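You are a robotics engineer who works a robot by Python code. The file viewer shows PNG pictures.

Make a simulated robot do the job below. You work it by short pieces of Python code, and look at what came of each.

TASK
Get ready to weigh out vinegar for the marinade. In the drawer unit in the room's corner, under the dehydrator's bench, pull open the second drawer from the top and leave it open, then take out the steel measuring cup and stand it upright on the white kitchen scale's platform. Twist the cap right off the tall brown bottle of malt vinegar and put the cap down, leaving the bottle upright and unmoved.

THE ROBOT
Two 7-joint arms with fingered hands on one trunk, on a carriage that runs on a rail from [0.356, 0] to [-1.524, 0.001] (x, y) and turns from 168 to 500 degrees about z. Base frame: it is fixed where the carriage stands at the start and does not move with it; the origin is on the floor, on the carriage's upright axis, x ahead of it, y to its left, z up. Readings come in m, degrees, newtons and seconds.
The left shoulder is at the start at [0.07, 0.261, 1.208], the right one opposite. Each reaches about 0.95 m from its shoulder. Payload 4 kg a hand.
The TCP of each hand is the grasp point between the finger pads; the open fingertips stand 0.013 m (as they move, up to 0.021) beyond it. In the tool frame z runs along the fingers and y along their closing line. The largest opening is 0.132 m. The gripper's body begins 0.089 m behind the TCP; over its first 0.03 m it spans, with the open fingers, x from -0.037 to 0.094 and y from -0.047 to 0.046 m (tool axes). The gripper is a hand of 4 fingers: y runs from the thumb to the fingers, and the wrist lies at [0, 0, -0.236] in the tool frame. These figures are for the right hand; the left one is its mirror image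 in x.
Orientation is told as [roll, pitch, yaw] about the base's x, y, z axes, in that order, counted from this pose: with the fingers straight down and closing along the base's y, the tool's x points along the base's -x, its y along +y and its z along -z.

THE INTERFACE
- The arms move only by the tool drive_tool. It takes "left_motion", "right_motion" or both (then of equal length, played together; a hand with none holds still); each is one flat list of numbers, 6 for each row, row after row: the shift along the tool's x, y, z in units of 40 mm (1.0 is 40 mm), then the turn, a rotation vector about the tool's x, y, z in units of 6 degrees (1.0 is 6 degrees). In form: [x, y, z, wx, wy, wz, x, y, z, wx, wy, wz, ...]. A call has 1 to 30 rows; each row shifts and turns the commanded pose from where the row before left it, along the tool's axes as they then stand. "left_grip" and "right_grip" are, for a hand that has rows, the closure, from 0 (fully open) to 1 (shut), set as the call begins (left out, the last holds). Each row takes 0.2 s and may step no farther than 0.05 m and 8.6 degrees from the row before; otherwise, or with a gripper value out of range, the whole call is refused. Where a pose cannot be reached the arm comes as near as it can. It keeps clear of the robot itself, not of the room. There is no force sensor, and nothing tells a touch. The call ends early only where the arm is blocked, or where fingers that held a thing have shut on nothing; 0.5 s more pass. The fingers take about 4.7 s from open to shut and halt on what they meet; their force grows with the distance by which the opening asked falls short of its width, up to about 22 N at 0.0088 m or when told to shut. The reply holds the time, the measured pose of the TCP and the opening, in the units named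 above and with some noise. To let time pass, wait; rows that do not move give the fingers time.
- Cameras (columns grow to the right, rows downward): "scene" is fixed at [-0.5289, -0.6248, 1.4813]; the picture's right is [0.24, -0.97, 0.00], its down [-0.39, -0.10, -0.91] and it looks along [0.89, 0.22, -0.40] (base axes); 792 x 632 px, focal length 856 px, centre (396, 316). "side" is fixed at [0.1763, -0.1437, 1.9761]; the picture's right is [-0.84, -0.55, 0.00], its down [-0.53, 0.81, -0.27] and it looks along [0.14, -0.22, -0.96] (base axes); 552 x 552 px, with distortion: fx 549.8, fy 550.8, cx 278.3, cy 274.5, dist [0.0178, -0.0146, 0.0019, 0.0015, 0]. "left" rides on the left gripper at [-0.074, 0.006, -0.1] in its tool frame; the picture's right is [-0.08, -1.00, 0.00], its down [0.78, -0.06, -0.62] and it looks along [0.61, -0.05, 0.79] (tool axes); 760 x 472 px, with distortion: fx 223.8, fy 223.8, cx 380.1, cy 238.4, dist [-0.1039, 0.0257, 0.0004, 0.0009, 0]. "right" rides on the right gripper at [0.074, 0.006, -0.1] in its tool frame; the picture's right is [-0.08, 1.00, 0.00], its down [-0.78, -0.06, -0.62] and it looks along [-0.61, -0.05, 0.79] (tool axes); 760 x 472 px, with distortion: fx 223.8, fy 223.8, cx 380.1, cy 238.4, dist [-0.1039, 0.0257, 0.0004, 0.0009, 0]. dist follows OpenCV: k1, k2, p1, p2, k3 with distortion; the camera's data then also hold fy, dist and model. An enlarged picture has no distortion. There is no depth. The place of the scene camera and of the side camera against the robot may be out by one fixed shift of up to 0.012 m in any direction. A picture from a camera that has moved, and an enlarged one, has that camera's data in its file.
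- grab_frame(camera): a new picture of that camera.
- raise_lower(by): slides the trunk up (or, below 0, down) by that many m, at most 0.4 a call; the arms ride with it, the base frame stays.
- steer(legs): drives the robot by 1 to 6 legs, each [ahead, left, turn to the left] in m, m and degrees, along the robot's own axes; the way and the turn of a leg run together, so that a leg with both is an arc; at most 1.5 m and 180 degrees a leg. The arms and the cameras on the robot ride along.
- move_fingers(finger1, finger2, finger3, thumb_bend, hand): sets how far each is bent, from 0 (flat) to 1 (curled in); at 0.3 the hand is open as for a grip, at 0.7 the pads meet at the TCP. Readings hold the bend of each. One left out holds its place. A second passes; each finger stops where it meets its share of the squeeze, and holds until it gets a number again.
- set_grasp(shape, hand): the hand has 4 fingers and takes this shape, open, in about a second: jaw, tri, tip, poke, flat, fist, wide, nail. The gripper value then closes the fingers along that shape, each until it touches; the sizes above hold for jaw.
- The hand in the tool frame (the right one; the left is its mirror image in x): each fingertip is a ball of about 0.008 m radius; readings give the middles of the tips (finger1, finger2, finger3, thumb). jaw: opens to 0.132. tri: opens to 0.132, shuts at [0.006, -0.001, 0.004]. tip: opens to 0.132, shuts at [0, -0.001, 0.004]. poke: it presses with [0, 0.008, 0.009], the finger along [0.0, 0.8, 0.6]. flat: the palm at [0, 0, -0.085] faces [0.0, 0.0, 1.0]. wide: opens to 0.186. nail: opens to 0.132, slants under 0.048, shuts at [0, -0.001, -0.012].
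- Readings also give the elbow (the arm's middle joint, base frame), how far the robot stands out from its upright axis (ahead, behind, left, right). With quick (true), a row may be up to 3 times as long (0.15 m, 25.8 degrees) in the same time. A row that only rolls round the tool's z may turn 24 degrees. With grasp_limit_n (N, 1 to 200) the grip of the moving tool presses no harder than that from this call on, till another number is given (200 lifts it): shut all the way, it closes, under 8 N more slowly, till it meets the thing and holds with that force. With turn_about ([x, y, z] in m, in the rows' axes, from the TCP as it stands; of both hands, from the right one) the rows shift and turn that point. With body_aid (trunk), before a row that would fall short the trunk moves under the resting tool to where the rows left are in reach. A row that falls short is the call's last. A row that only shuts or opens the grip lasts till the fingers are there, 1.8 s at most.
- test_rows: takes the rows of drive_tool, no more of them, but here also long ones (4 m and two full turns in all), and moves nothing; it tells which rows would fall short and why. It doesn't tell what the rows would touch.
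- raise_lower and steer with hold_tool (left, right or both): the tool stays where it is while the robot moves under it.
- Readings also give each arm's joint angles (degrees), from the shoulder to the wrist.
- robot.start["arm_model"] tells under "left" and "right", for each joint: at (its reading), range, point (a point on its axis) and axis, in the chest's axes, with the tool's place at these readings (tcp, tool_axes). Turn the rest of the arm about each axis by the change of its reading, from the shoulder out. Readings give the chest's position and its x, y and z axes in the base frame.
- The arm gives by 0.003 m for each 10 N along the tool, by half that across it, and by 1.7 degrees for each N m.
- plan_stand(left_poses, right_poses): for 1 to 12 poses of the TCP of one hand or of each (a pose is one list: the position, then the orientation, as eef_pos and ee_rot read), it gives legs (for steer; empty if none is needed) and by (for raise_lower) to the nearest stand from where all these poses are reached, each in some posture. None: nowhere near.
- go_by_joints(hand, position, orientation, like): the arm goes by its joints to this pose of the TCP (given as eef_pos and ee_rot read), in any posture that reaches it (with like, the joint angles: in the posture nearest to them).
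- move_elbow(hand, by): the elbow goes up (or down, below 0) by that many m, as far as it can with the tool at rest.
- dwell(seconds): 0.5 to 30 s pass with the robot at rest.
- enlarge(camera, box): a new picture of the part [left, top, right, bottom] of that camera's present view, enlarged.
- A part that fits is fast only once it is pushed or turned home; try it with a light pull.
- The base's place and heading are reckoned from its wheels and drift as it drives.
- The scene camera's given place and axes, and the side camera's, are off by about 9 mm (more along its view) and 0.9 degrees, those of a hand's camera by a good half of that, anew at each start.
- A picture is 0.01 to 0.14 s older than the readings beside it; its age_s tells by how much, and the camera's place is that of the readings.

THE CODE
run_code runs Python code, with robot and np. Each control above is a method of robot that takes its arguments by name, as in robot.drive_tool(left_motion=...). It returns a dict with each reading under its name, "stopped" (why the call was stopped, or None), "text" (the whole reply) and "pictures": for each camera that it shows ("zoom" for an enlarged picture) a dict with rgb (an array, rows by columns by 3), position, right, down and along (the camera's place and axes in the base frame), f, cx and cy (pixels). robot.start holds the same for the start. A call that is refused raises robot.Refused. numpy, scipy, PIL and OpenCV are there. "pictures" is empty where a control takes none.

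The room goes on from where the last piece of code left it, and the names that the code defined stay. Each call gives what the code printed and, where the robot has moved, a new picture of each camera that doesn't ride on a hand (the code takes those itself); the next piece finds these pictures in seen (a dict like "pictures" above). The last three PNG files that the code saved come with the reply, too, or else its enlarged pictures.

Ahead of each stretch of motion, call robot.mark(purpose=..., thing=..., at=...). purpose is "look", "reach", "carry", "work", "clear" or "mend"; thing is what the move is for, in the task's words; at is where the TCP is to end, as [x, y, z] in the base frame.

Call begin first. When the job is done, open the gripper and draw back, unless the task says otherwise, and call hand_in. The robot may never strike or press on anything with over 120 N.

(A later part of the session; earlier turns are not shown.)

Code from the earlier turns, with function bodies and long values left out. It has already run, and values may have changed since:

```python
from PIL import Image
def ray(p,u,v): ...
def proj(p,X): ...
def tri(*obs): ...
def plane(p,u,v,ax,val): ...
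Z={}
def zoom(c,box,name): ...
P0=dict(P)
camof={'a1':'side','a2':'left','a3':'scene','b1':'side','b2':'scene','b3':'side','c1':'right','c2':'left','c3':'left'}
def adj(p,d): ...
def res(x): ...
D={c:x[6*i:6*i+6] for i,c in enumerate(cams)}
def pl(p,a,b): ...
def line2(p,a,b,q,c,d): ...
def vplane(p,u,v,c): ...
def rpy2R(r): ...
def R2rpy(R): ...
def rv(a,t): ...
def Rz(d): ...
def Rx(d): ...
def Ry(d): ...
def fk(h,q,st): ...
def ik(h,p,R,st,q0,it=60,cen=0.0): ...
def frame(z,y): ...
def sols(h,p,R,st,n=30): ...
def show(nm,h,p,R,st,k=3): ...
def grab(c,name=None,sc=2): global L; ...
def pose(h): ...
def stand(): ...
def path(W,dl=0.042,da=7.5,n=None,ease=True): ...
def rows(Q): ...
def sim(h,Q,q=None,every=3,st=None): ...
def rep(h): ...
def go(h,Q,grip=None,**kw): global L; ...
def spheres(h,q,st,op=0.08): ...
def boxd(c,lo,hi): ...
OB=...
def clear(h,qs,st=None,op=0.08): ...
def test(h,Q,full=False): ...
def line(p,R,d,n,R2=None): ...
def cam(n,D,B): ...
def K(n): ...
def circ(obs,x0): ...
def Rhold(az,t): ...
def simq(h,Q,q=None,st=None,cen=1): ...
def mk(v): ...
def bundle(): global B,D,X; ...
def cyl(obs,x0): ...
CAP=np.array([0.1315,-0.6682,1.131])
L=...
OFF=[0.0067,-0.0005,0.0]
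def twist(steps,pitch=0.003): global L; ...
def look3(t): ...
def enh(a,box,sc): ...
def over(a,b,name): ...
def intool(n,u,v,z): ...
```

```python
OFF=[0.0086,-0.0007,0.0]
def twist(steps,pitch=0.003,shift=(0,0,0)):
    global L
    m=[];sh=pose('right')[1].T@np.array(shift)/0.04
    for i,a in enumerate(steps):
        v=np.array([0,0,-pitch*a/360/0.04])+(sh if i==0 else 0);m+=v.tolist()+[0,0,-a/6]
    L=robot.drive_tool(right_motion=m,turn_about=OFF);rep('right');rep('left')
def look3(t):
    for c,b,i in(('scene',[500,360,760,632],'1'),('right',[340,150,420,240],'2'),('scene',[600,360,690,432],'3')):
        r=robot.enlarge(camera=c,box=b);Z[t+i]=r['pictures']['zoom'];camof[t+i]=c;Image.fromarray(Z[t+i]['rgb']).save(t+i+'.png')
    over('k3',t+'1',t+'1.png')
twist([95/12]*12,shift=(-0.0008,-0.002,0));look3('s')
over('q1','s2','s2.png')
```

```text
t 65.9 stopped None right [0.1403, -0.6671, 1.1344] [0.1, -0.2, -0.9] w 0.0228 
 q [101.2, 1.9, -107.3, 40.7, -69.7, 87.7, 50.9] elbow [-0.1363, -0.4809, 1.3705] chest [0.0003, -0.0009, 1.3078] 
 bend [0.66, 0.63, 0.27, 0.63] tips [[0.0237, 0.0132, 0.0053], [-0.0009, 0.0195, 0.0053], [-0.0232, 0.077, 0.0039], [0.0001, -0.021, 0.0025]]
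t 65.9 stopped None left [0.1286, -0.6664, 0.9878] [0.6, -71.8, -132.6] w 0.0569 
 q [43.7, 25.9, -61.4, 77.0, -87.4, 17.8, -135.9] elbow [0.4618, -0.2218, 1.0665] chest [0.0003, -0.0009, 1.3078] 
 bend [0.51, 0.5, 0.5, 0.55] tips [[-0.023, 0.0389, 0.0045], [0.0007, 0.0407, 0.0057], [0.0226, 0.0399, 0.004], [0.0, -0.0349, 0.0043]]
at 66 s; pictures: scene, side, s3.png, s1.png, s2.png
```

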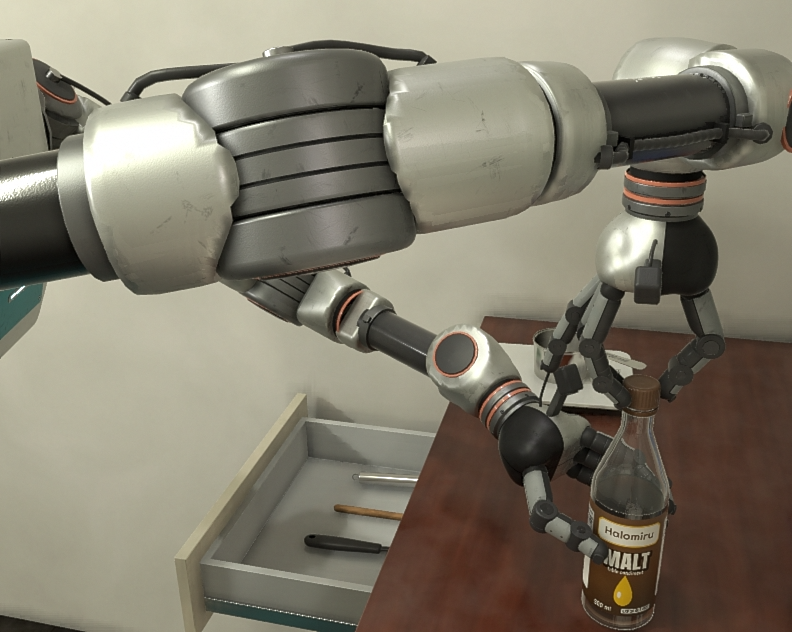

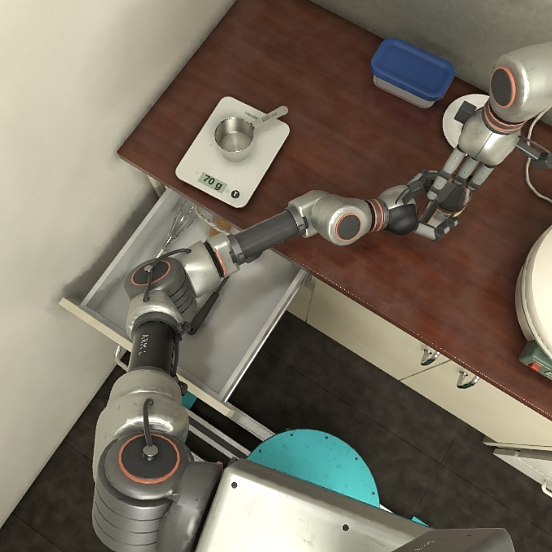

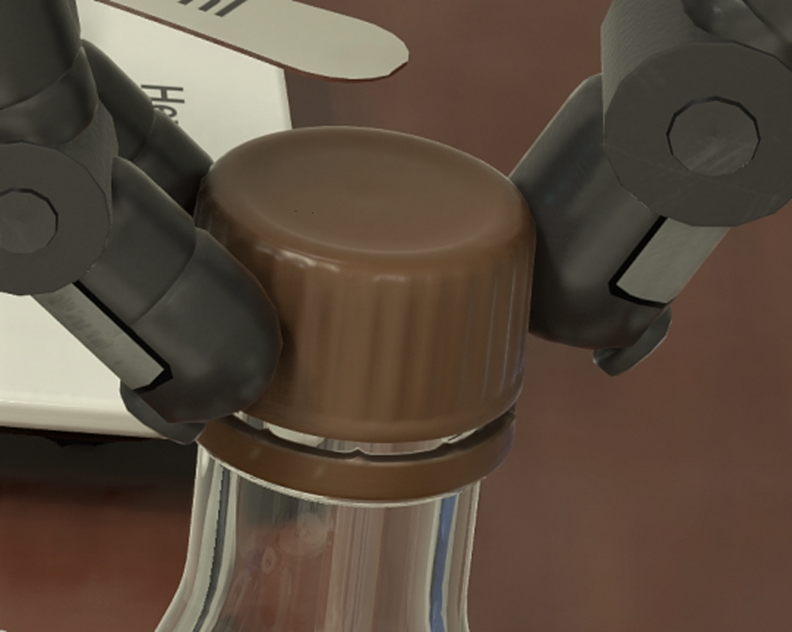

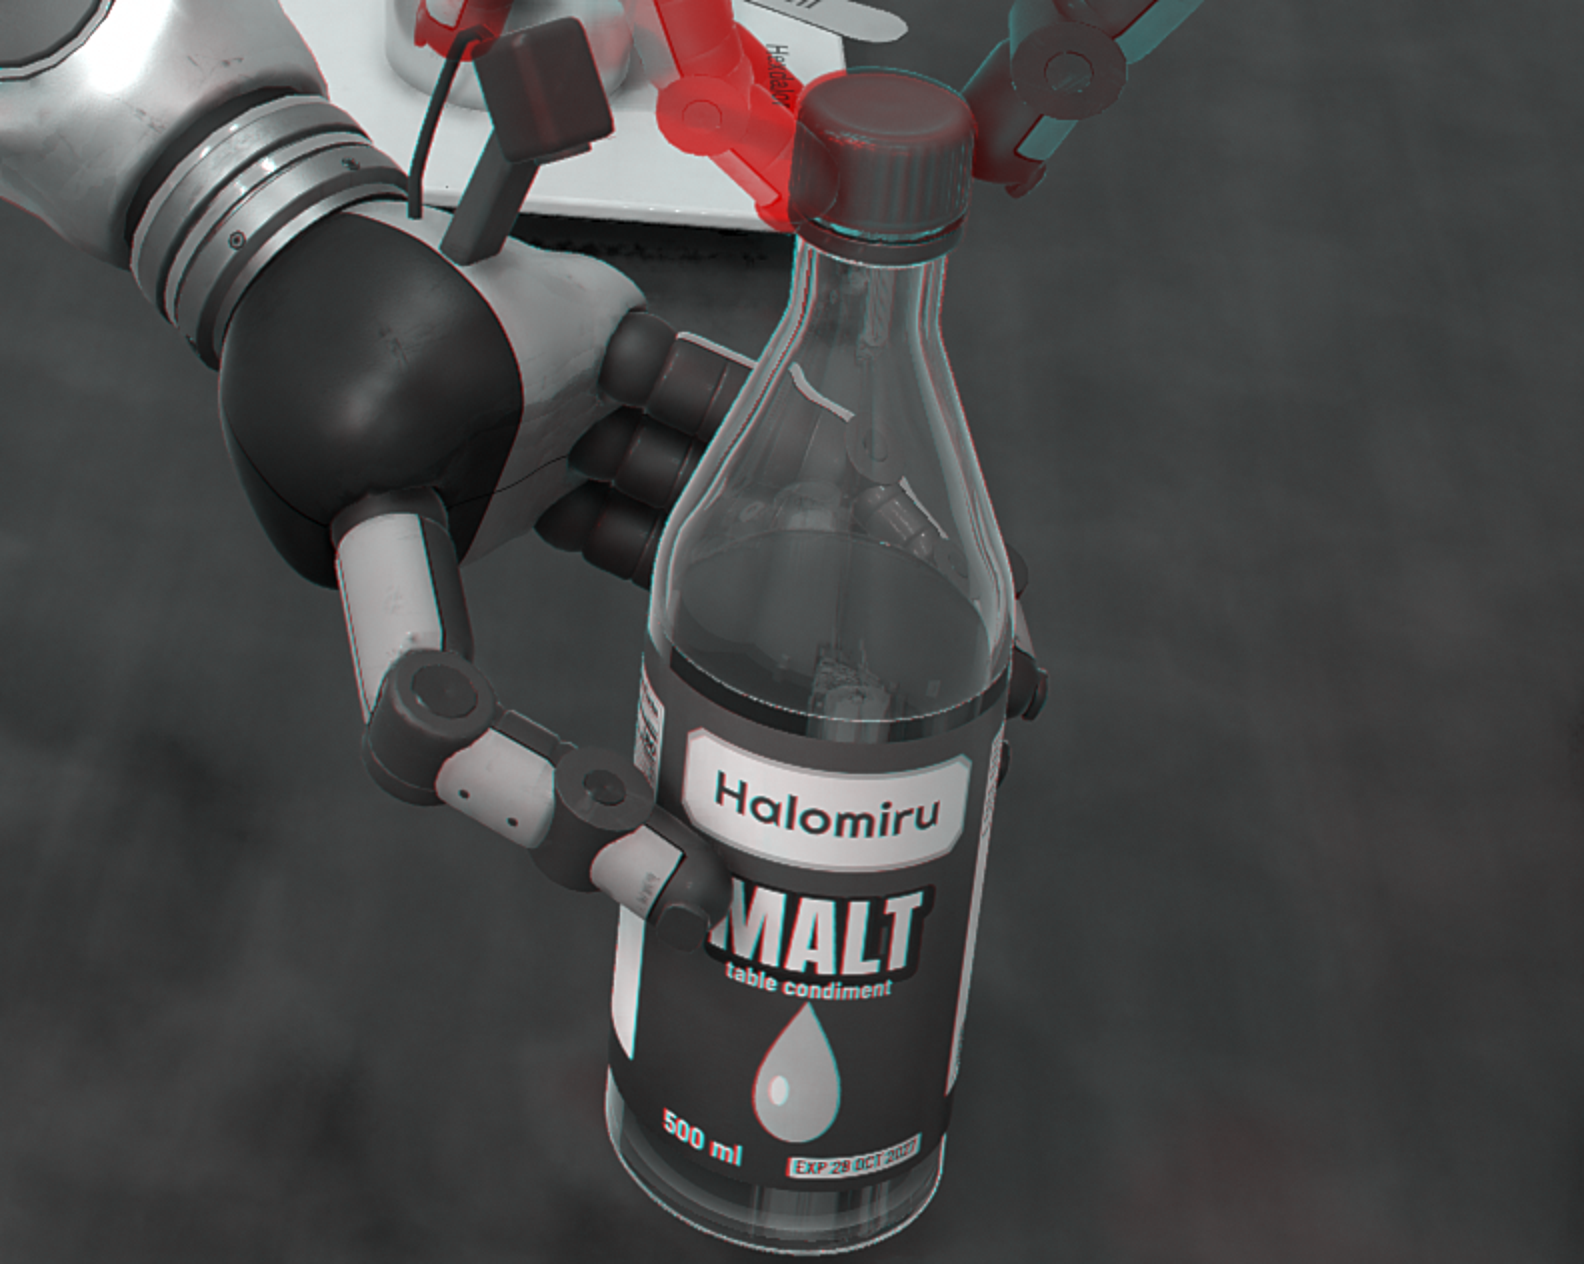

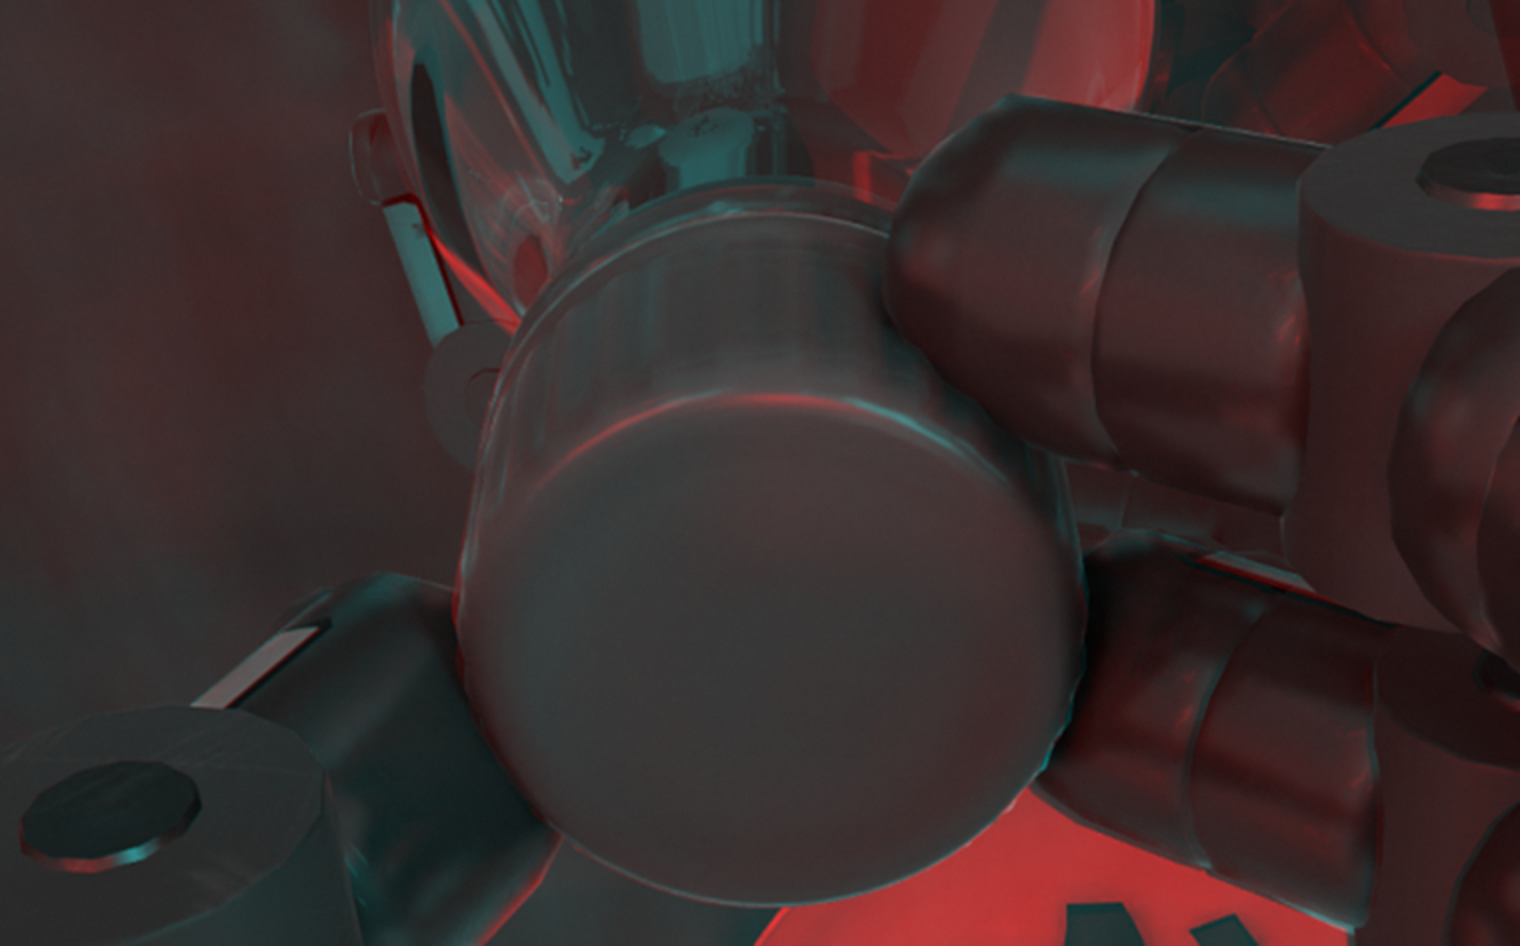

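```python
try:
    twist([9]+[18]*11+[9])
except robot.Refused as e:
    print('refused',e);twist([216/26]*26)
look3('t');zoom('side',[445,145,495,195],'t4')
```

```text
refused row 2 steps farther than a row can; nothing moved
t 71.6 stopped None right [0.124, -0.6726, 1.1367] [0.1, 0.1, -144.8] w 0.0228 
 q [98.7, 4.5, -98.5, 41.9, -78.4, 91.1, -165.0] elbow [-0.1517, -0.4898, 1.3606] chest [0.0002, -0.0006, 1.3075] 
 bend [0.67, 0.64, 0.27, 0.63] tips [[0.0237, 0.0132, 0.0053], [-0.0004, 0.019, 0.0049], [-0.0232, 0.077, 0.0039], [0.0001, -0.021, 0.0025]]
t 71.6 stopped None left [0.1287, -0.6661, 0.9877] [0.6, -71.8, -132.6] w 0.0569 
 q [43.8, 25.9, -61.4, 77.0, -87.4, 17.8, -135.8] elbow [0.4618, -0.2218, 1.0665] chest [0.0002, -0.0006, 1.3075] 
 bend [0.51, 0.5, 0.5, 0.55] tips [[-0.023, 0.0389, 0.0045], [0.0007, 0.0407, 0.0057], [0.0226, 0.0399, 0.004], [0.0, -0.0349, 0.0043]]
t4 (552, 552, 3) {'position': array([ 0.1763, -0.1437,  1.9761]), 'right': array([-0.8384, -0.545 ,  0.    ]), 'down': array([-0.5255,  0.8084, -0.2651]), 'along': array([ 0.1445, -0.2223, -0.9642]), 'f': 6089.8, 'cx': -1839.9, 'cy': 1430.2, 'age_s': 0.101}
at 72 s; pictures: scene, side, t3.png, t1.png, t4.png
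```

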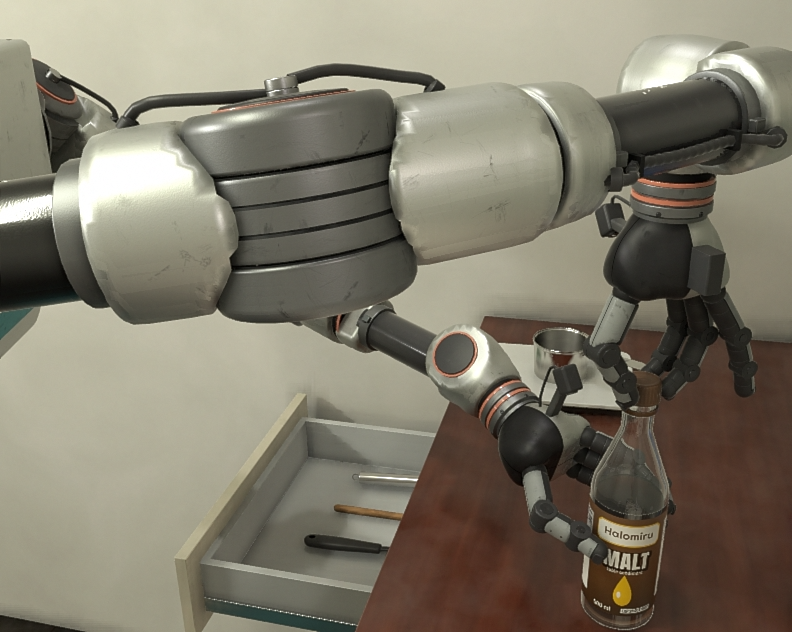

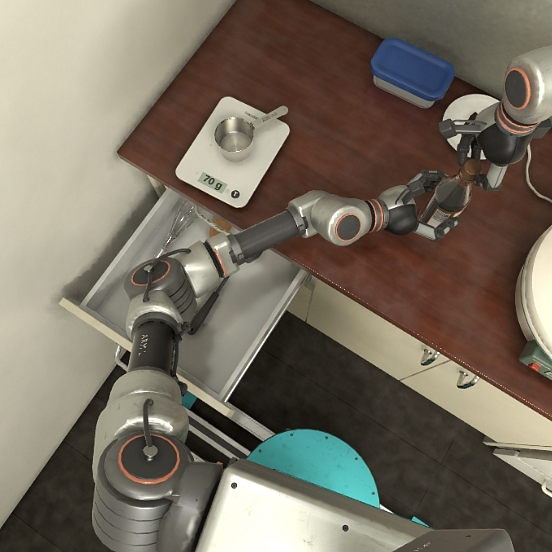

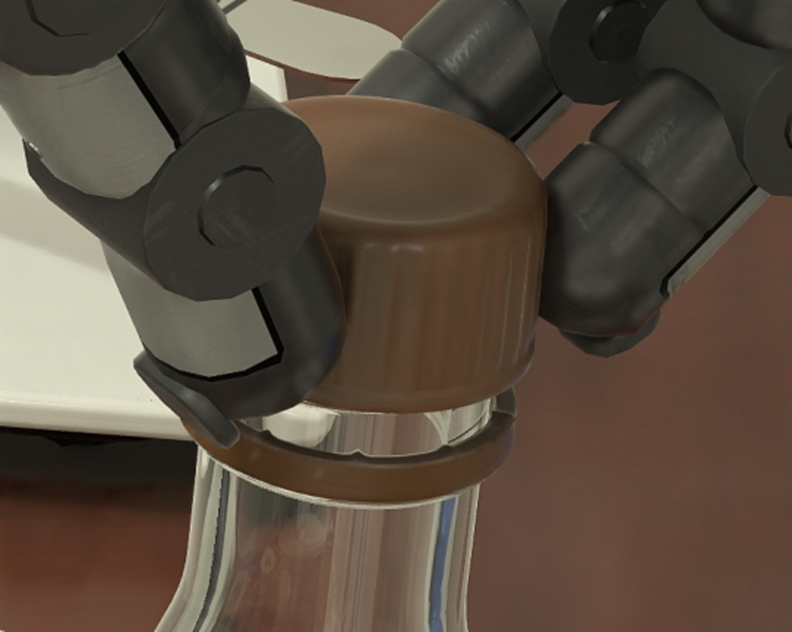

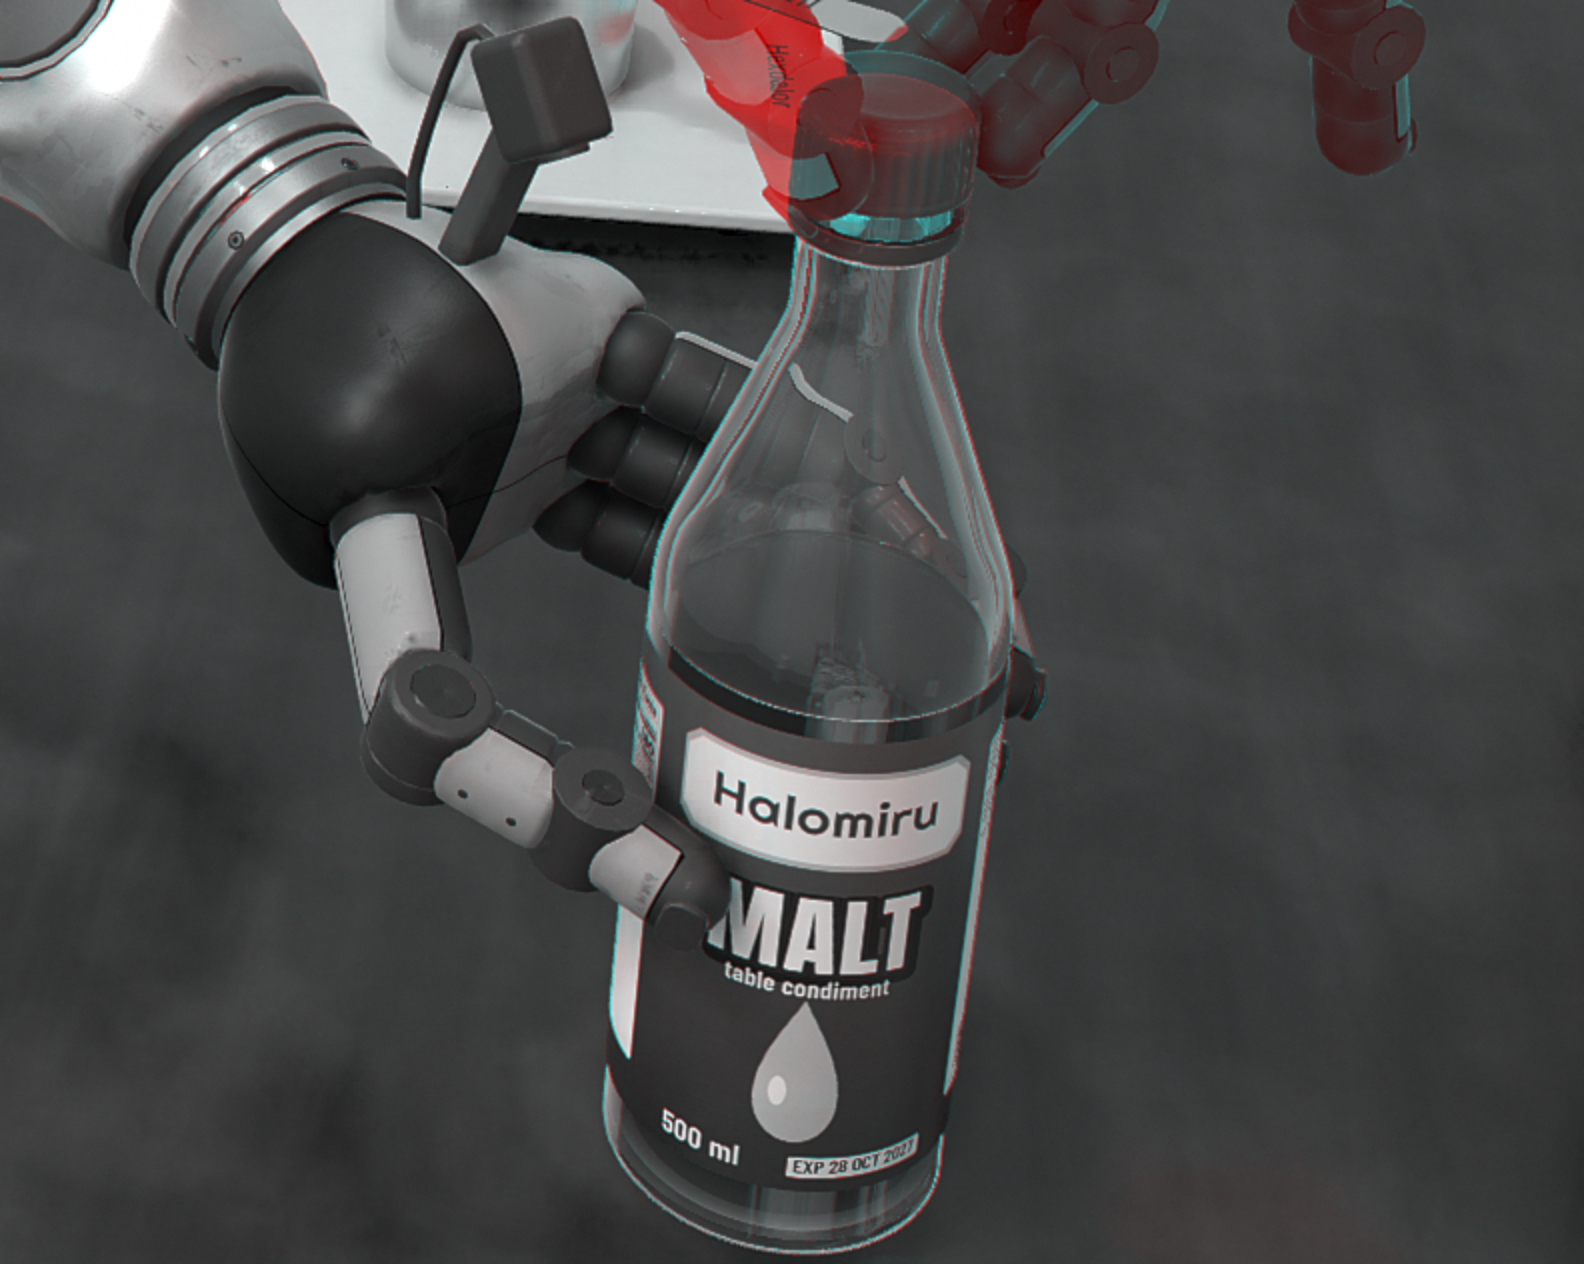

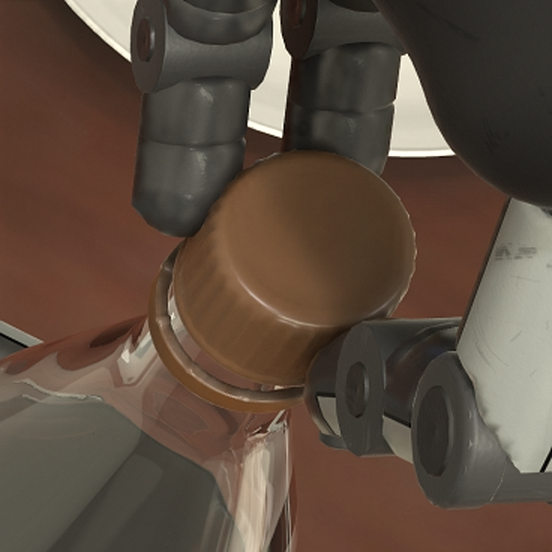

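```python
L=robot.drive_tool(right_motion=[0,0,-0.05,0,0,0]*2);rep('right');rep('left')
look3('u')
```

```text
t 72.4 stopped None right [0.1239, -0.6729, 1.1411] [0.1, 0.0, -145.0] w 0.0229 
 q [99.0, 4.5, -98.4, 41.9, -78.3, 91.5, -164.9] elbow [-0.1509, -0.4892, 1.3635] chest [0.0004, -0.0006, 1.3075] 
 bend [0.67, 0.64, 0.26, 0.63] tips [[0.0237, 0.0132, 0.0053], [-0.0004, 0.019, 0.0049], [-0.0235, 0.0781, 0.004], [0.0001, -0.021, 0.0025]]
t 72.4 stopped None left [0.1287, -0.6661, 0.9877] [0.6, -71.8, -132.7] w 0.0569 
 q [43.8, 25.9, -61.5, 77.0, -87.4, 17.9, -135.8] elbow [0.4618, -0.2218, 1.0665] chest [0.0004, -0.0006, 1.3075] 
 bend [0.51, 0.5, 0.5, 0.55] tips [[-0.023, 0.0389, 0.0045], [0.0007, 0.0407, 0.0057], [0.0226, 0.0399, 0.004], [0.0, -0.0349, 0.0043]]
at 72 s; pictures: scene, side, u2.png, u3.png, u1.png
```

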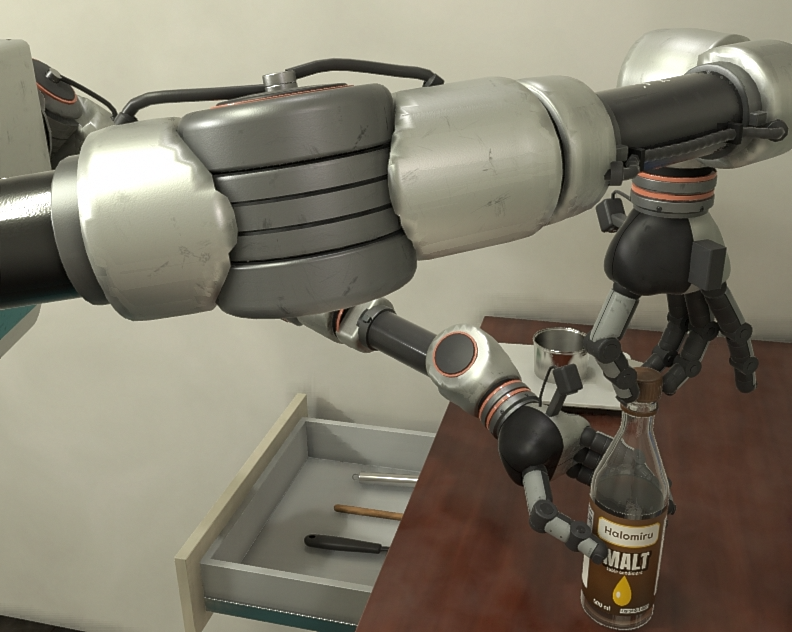

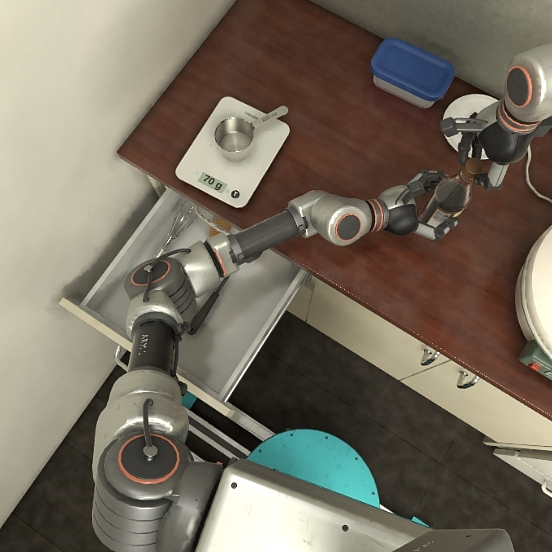

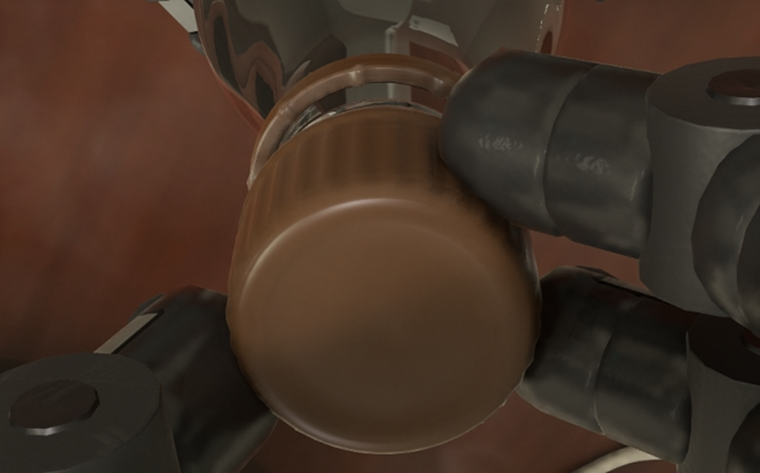

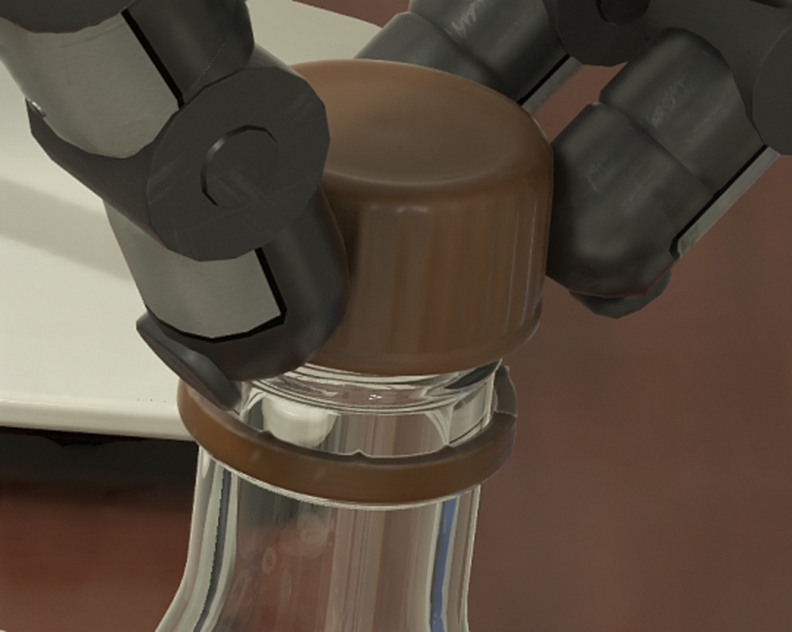

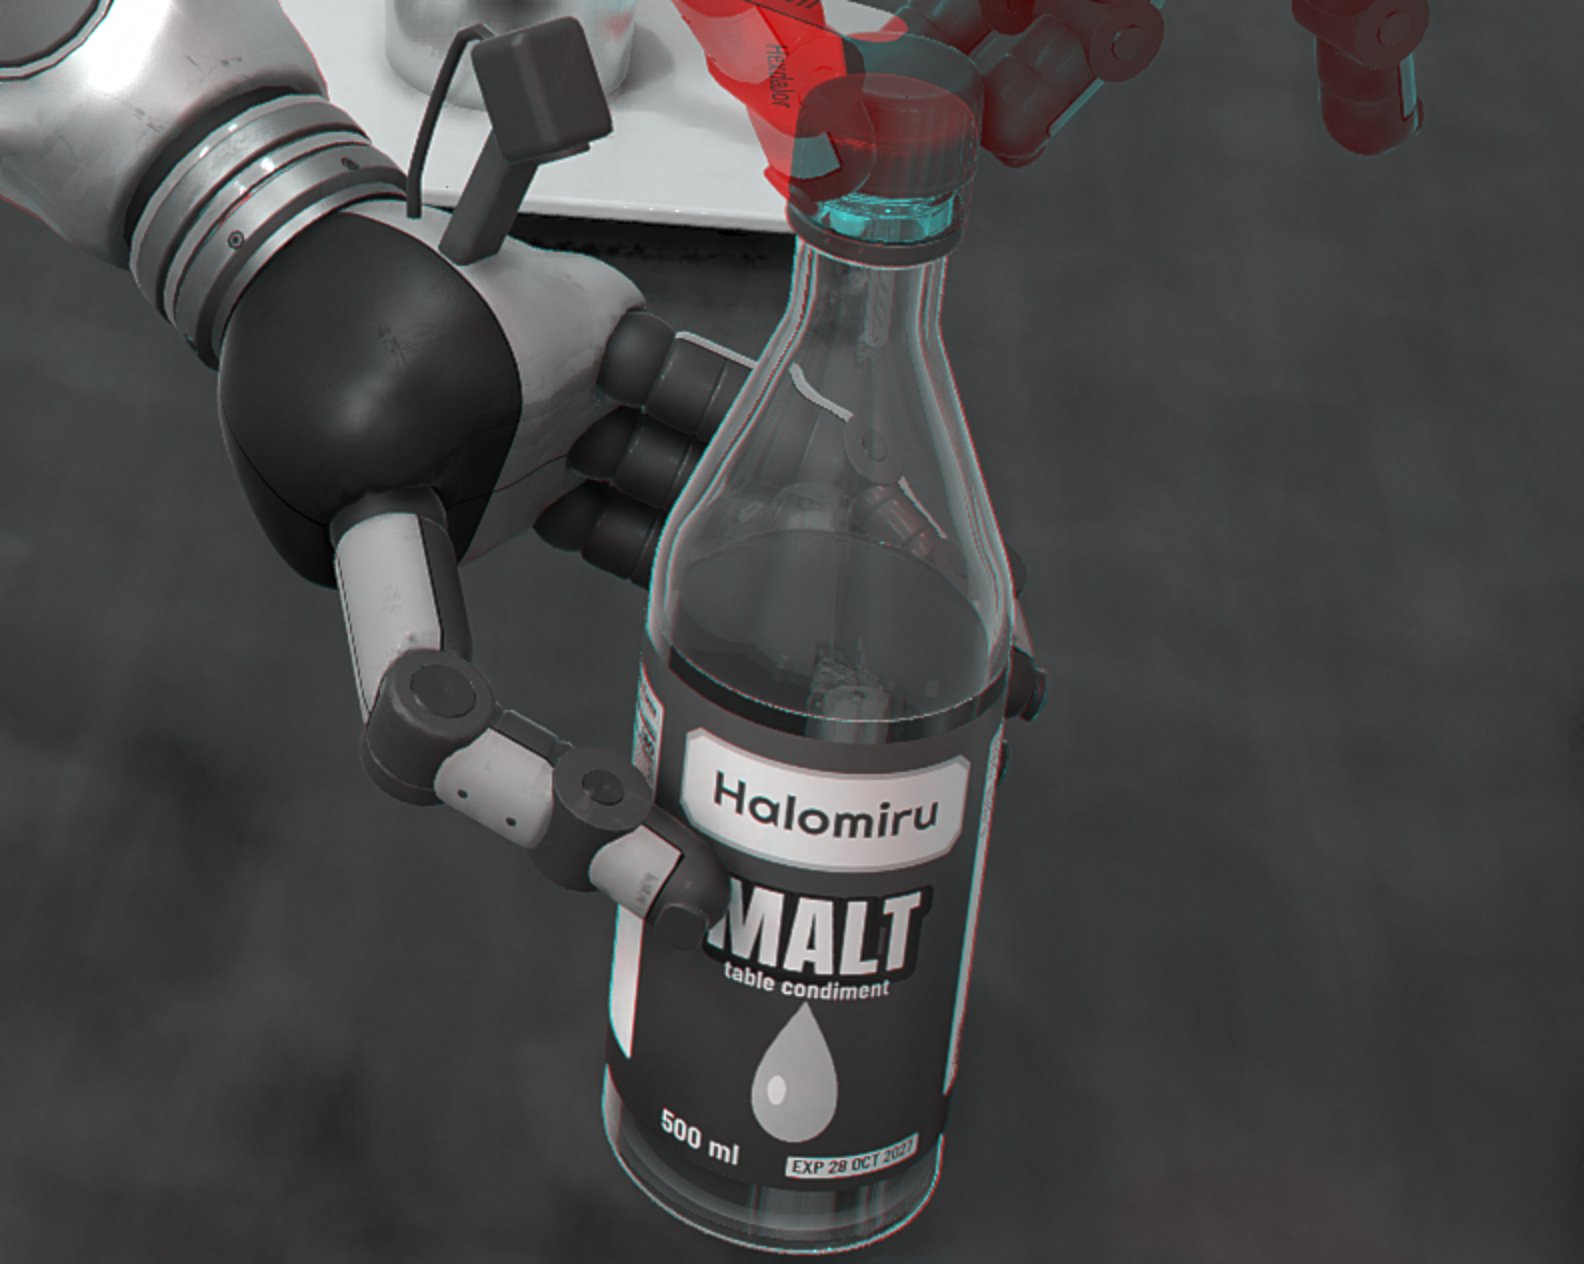

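```python
p,R=pose('right');R=rpy2R([0,0,-145]);Rp=rpy2R([0,0,-168]);PD=np.array([0.028,-0.522,0.916])
Q1=line(p,R,[0,0,0.032],3)
Q2=line(*Q1[-1],np.array([PD[0],PD[1],1.175])-Q1[-1][0],8,Rp)
Q3=line(*Q2[-1],[0,0,PD[2]+0.014-1.175],11)
pl_,Rl=pose('left');QL=line(pl_,Rl,-0.15*Rl[:,2]+[0,0,0.0],7);QL=QL+[QL[-1]]*4
OB['dehyd']=([-0.39,-0.845,0.9],[-0.06,-0.49,1.05])
qs,E=simq('right',Q1+Q2+Q3,cen=0);print(E,qs[-1].round(0),fk('right',qs[-1],stand())[2][3:6].round(2).tolist(),fk('right',qs[-1],stand())[3][5],{k:v for k,v in clear('right',qs[8:],op=0.03).items() if v[0]<0.2})
ql,E=simq('left',QL,cen=0);print(E,ql[-1].round(0),{k:v for k,v in clear('left',ql[4:]).items() if v[0]<0.2})
r1=test('right',Q1+Q2[1:]+Q3[1:]);r2=test('left',QL)
if 'every row' in r1['text'] and 'every row' in r2['text']:
    robot.mark(purpose='carry',thing='cap of the malt vinegar bottle',at=PD.tolist())
    go('right',Q1)
    L=robot.drive_tool(right_motion=rows(Q2),left_motion=[0]*48,left_grip=0.1);rep('right');rep('left')
    assert not L['stopped'] and L['left_gripper_width']>0.085 and L['right_gripper_width']>0.018
    L=robot.drive_tool(right_motion=rows(Q3),left_motion=rows(QL));rep('right');rep('left')
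    grab('right','r3');zoom('side',[400,230,540,370],'v1');grab('left','l12');camof.update(r3='right',v1='side',l12='left')
```

```text
1.7988603875808475e-07 [  86.   25. -107.   90.  -94.   71. -113.] [[-0.28, -0.5, 1.28], [-0.19, -0.55, 1.24], [0.03, -0.52, 1.17]] [0.1864 0.9825 0.0001] {'bench': (0.016, 'tip', 16), 'unit': (0.053, 'tip', 16), 'bottle': (0.02, 'tip', 0), 'dehyd': (0.038, 'hand', 16), 'trays': (0.189, 'upper', 16), 'bracket': (0.171, 'fore', 0)}
2.5661004710826213e-06 [  39.   48.  -58.  101.  -86.   18. -129.] {'bench': (0.084, 'tip', 0), 'unit': (0.121, 'tip', 0), 'scale': (0.146, 'fore', 0), 'wall': (0.149, 'upper', 7), 'bottle': (0.059, 'tip', 0), 'dehyd': (0.171, 'tip', 0), 'cup': (0.157, 'fore', 0)}
every row is in reach
every row is in reach
t 73.5 stopped None right [0.1236, -0.6725, 1.1734] [0.1, 0.0, -145.0] w 0.0229 
 q [101.4, 3.9, -97.6, 40.4, -77.5, 94.2, -165.6] elbow [-0.1484, -0.4831, 1.3774] chest [0.0001, -0.0008, 1.3075] 
 bend [0.67, 0.64, 0.26, 0.63] tips [[0.0237, 0.0132, 0.0053], [-0.0004, 0.019, 0.0049], [-0.0235, 0.0781, 0.004], [0.0001, -0.021, 0.0025]]
 err [-0.0003  0.0004  0.0003] 0.1
t 75.6 stopped None right [0.0276, -0.5235, 1.1749] [0.0, 0.0, -168.0] w 0.0231 
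 q [107.4, 27.3, -98.2, 92.4, -74.6, 89.4, -115.0] elbow [-0.303, -0.485, 1.4044] chest [0.0001, 0.0008, 1.3071] 
 bend [0.67, 0.64, 0.27, 0.62] tips [[0.0237, 0.0132, 0.0053], [-0.0004, 0.019, 0.0049], [-0.023, 0.0765, 0.0034], [0.0001, -0.021, 0.0025]]
t 75.6 stopped None left [0.1284, -0.6655, 0.9881] [0.5, -72.0, -132.6] w 0.1198 
 q [43.7, 25.9, -61.4, 77.2, -87.3, 17.8, -135.9] elbow [0.4618, -0.2218, 1.0665] chest [0.0001, 0.0008, 1.3071] 
 bend [0.34, 0.34, 0.34, 0.34] tips [[-0.0233, 0.0667, 0.005], [0.0003, 0.0679, 0.0045], [0.0233, 0.0683, 0.0049], [0.0003, -0.0688, 0.0037]]
t 78.5 stopped None right [0.0275, -0.5231, 0.9288] [-0.1, 0.0, -167.9] w 0.0222 
 q [86.6, 24.9, -107.9, 89.9, -93.3, 70.7, -112.8] elbow [-0.2844, -0.4984, 1.2755] chest [-0.0001, -0.0004, 1.3081] 
 bend [0.67, 0.64, 0.27, 0.62] tips [[0.0237, 0.0132, 0.0053], [0.0005, 0.0192, 0.0051], [-0.0227, 0.0777, 0.0032], [0.0001, -0.021, 0.0025]]
t 78.5 stopped None left [0.2243, -0.561, 1.0344] [0.5, -72.0, -132.6] w 0.1198 
 q [38.0, 48.4, -57.8, 100.7, -85.6, 17.9, -129.9] elbow [0.5637, -0.1208, 1.1075] chest [-0.0001, -0.0004, 1.3081] 
 bend [0.34, 0.34, 0.34, 0.34] tips [[-0.0233, 0.0667, 0.005], [0.0003, 0.0679, 0.0045], [0.0233, 0.0683, 0.0049], [0.0003, -0.0688, 0.0037]]
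v1 (552, 552, 3) {'position': array([ 0.1763, -0.1437,  1.9761]), 'right': array([-0.8384, -0.545 ,  0.    ]), 'down': array([-0.5255,  0.8084, -0.2651]), 'along': array([ 0.1445, -0.2223, -0.9642]), 'f': 2176.5, 'cx': -479.6, 'cy': 176.0, 'age_s': 0.09}
at 78 s; pictures: scene, side, r3.png, v1.png, l12.png
```

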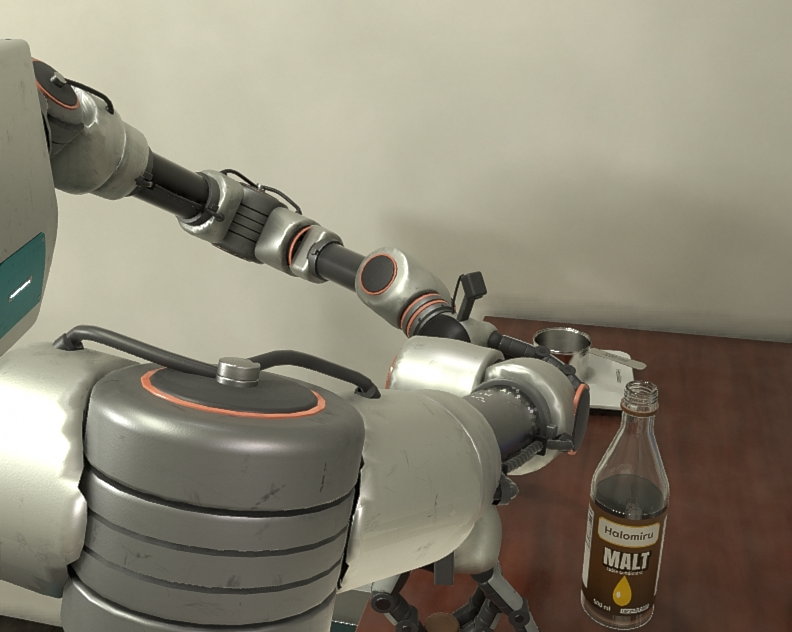

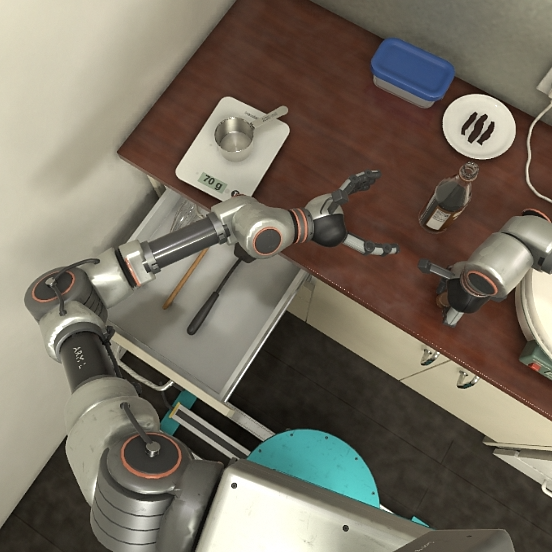

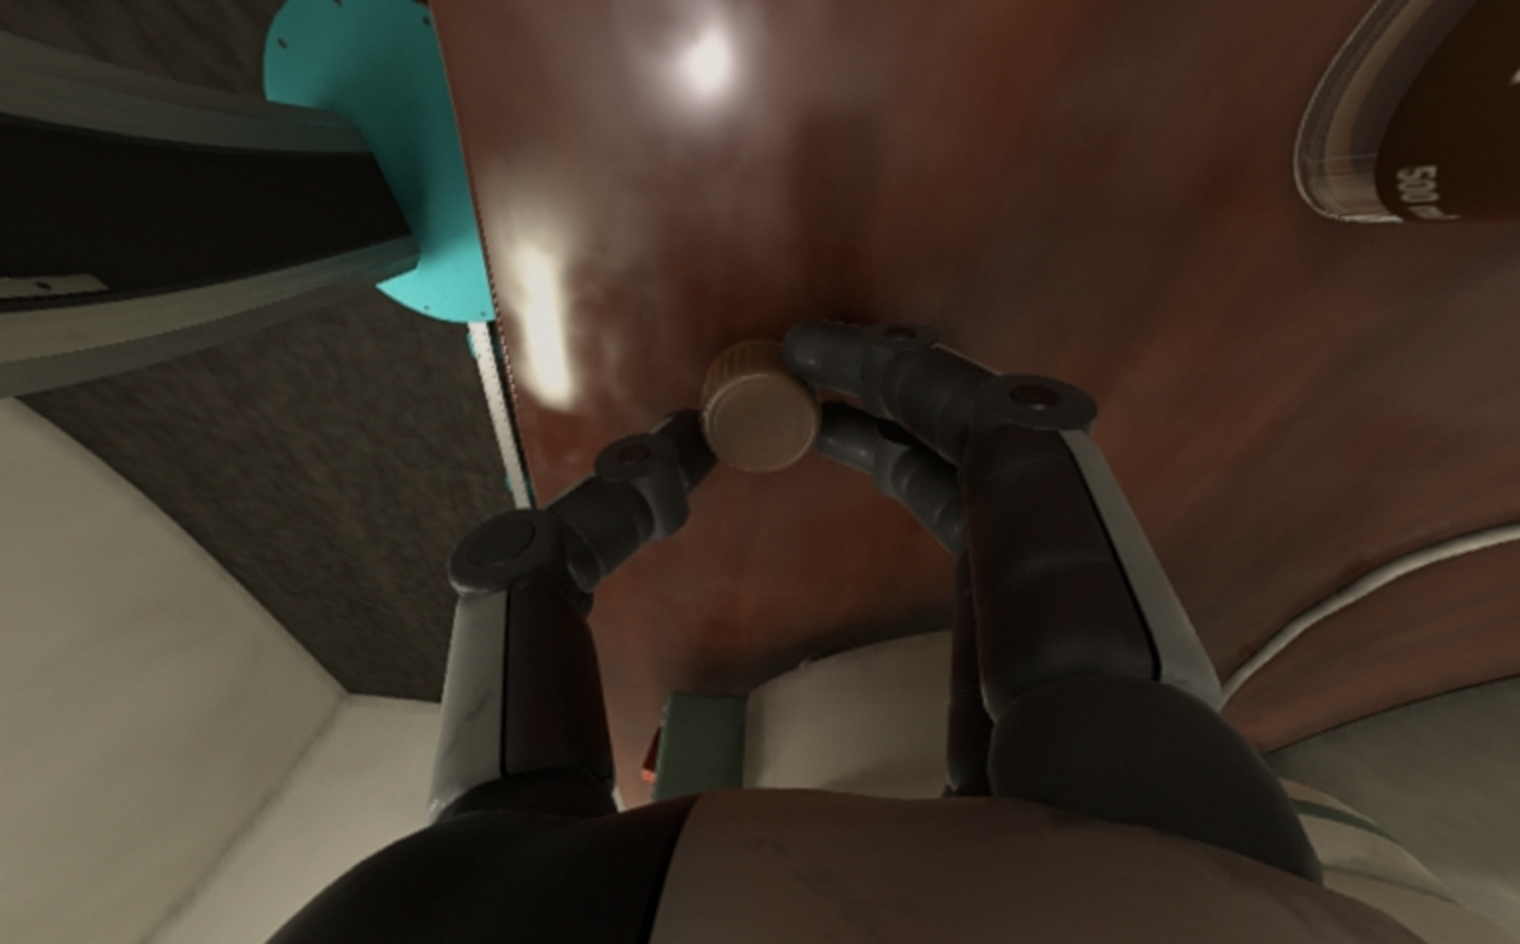

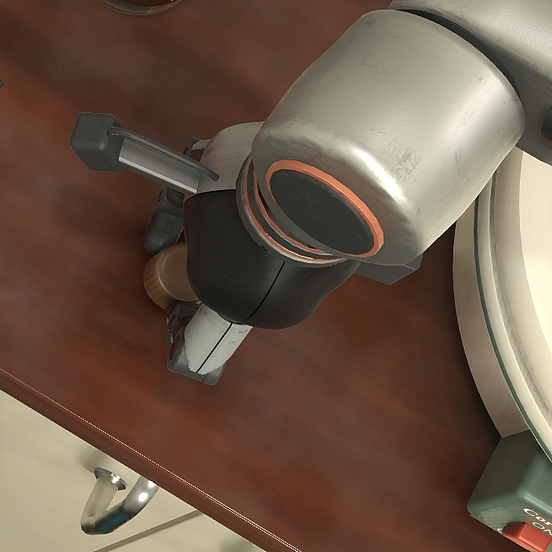

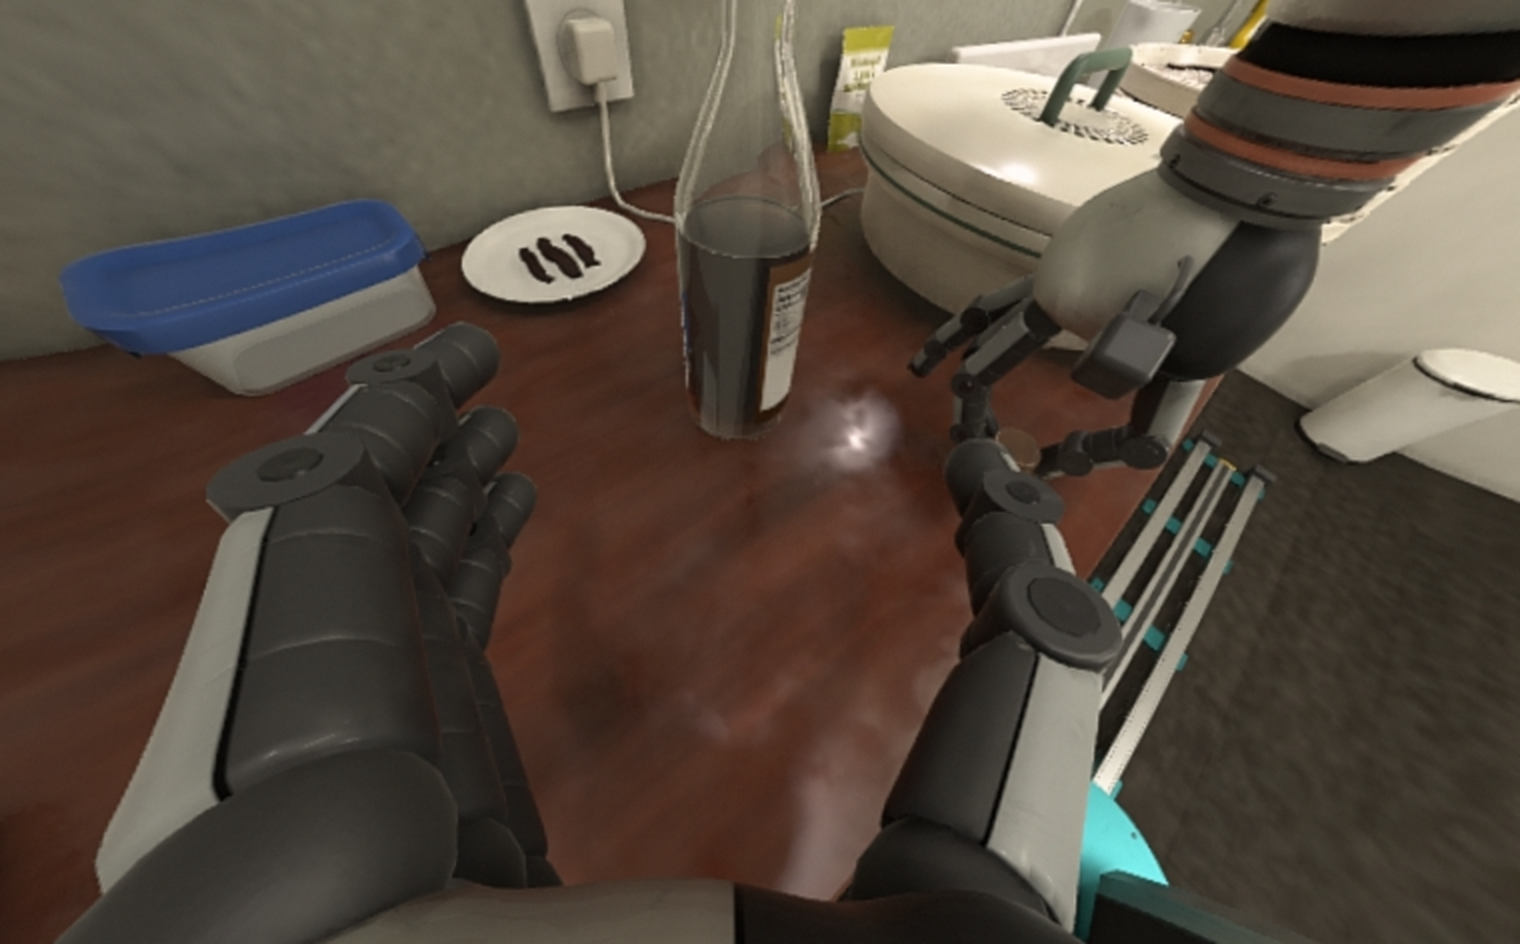

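```python
Z['sc0']=P0['scene'];camof['sc0']='scene'
print(line2(K('r3'),(463/2,150/2),(525/2,450/2),K('v1'),(0,372),(296,551)))
print(line2(K('r3'),(463/2,150/2),(525/2,450/2),K('sc0'),(358,628),(484,318)))
print(circ([('k3',[(385,628),(340,616),(440,618)]),('r3',[(1296/2,160/2),(1320/2,80/2)]),('l12',[(735/2,437/2)]),('l10',[(725/2,506/2)]),('k2',[(245,447),(210,429)])],[0.13,-0.668,0.9,0.031]))
zoom('scene',[380,540,500,632],'v2');zoom('left',[455,170,575,260],'v3')
```

```text
[array([ 0.0857, -0.439 ,  0.9025]), array([-0.0047, -0.4392,  0.903 ])]
[array([ 0.0861, -0.4429,  0.9092]), array([ 0.0003, -0.443 ,  0.9096])]
(array([ 0.133 , -0.6679,  0.8975,  0.0295]), np.float64(2.1))
v2 (632, 792, 3) {'position': array([-0.5289, -0.6248,  1.4813]), 'right': array([ 0.2441, -0.9698,  0.    ]), 'down': array([-0.3926, -0.0988, -0.9144]), 'along': array([ 0.8867,  0.2232, -0.4049]), 'f': 5649.3, 'cx': 105.6, 'cy': -1453.6, 'age_s': 0.056}
v3 (473, 760, 3) {'position': array([ 0.2784, -0.509 ,  1.1344]), 'right': array([-0.7576,  0.6489,  0.0702]), 'down': array([ 0.5107,  0.6564, -0.5554]), 'along': array([-0.4064, -0.3848, -0.8286]), 'f': 1086.9, 'cx': -316.2, 'cy': 359.9, 'age_s': 0.03}
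at 78 s; pictures: v2.png, v3.png
```

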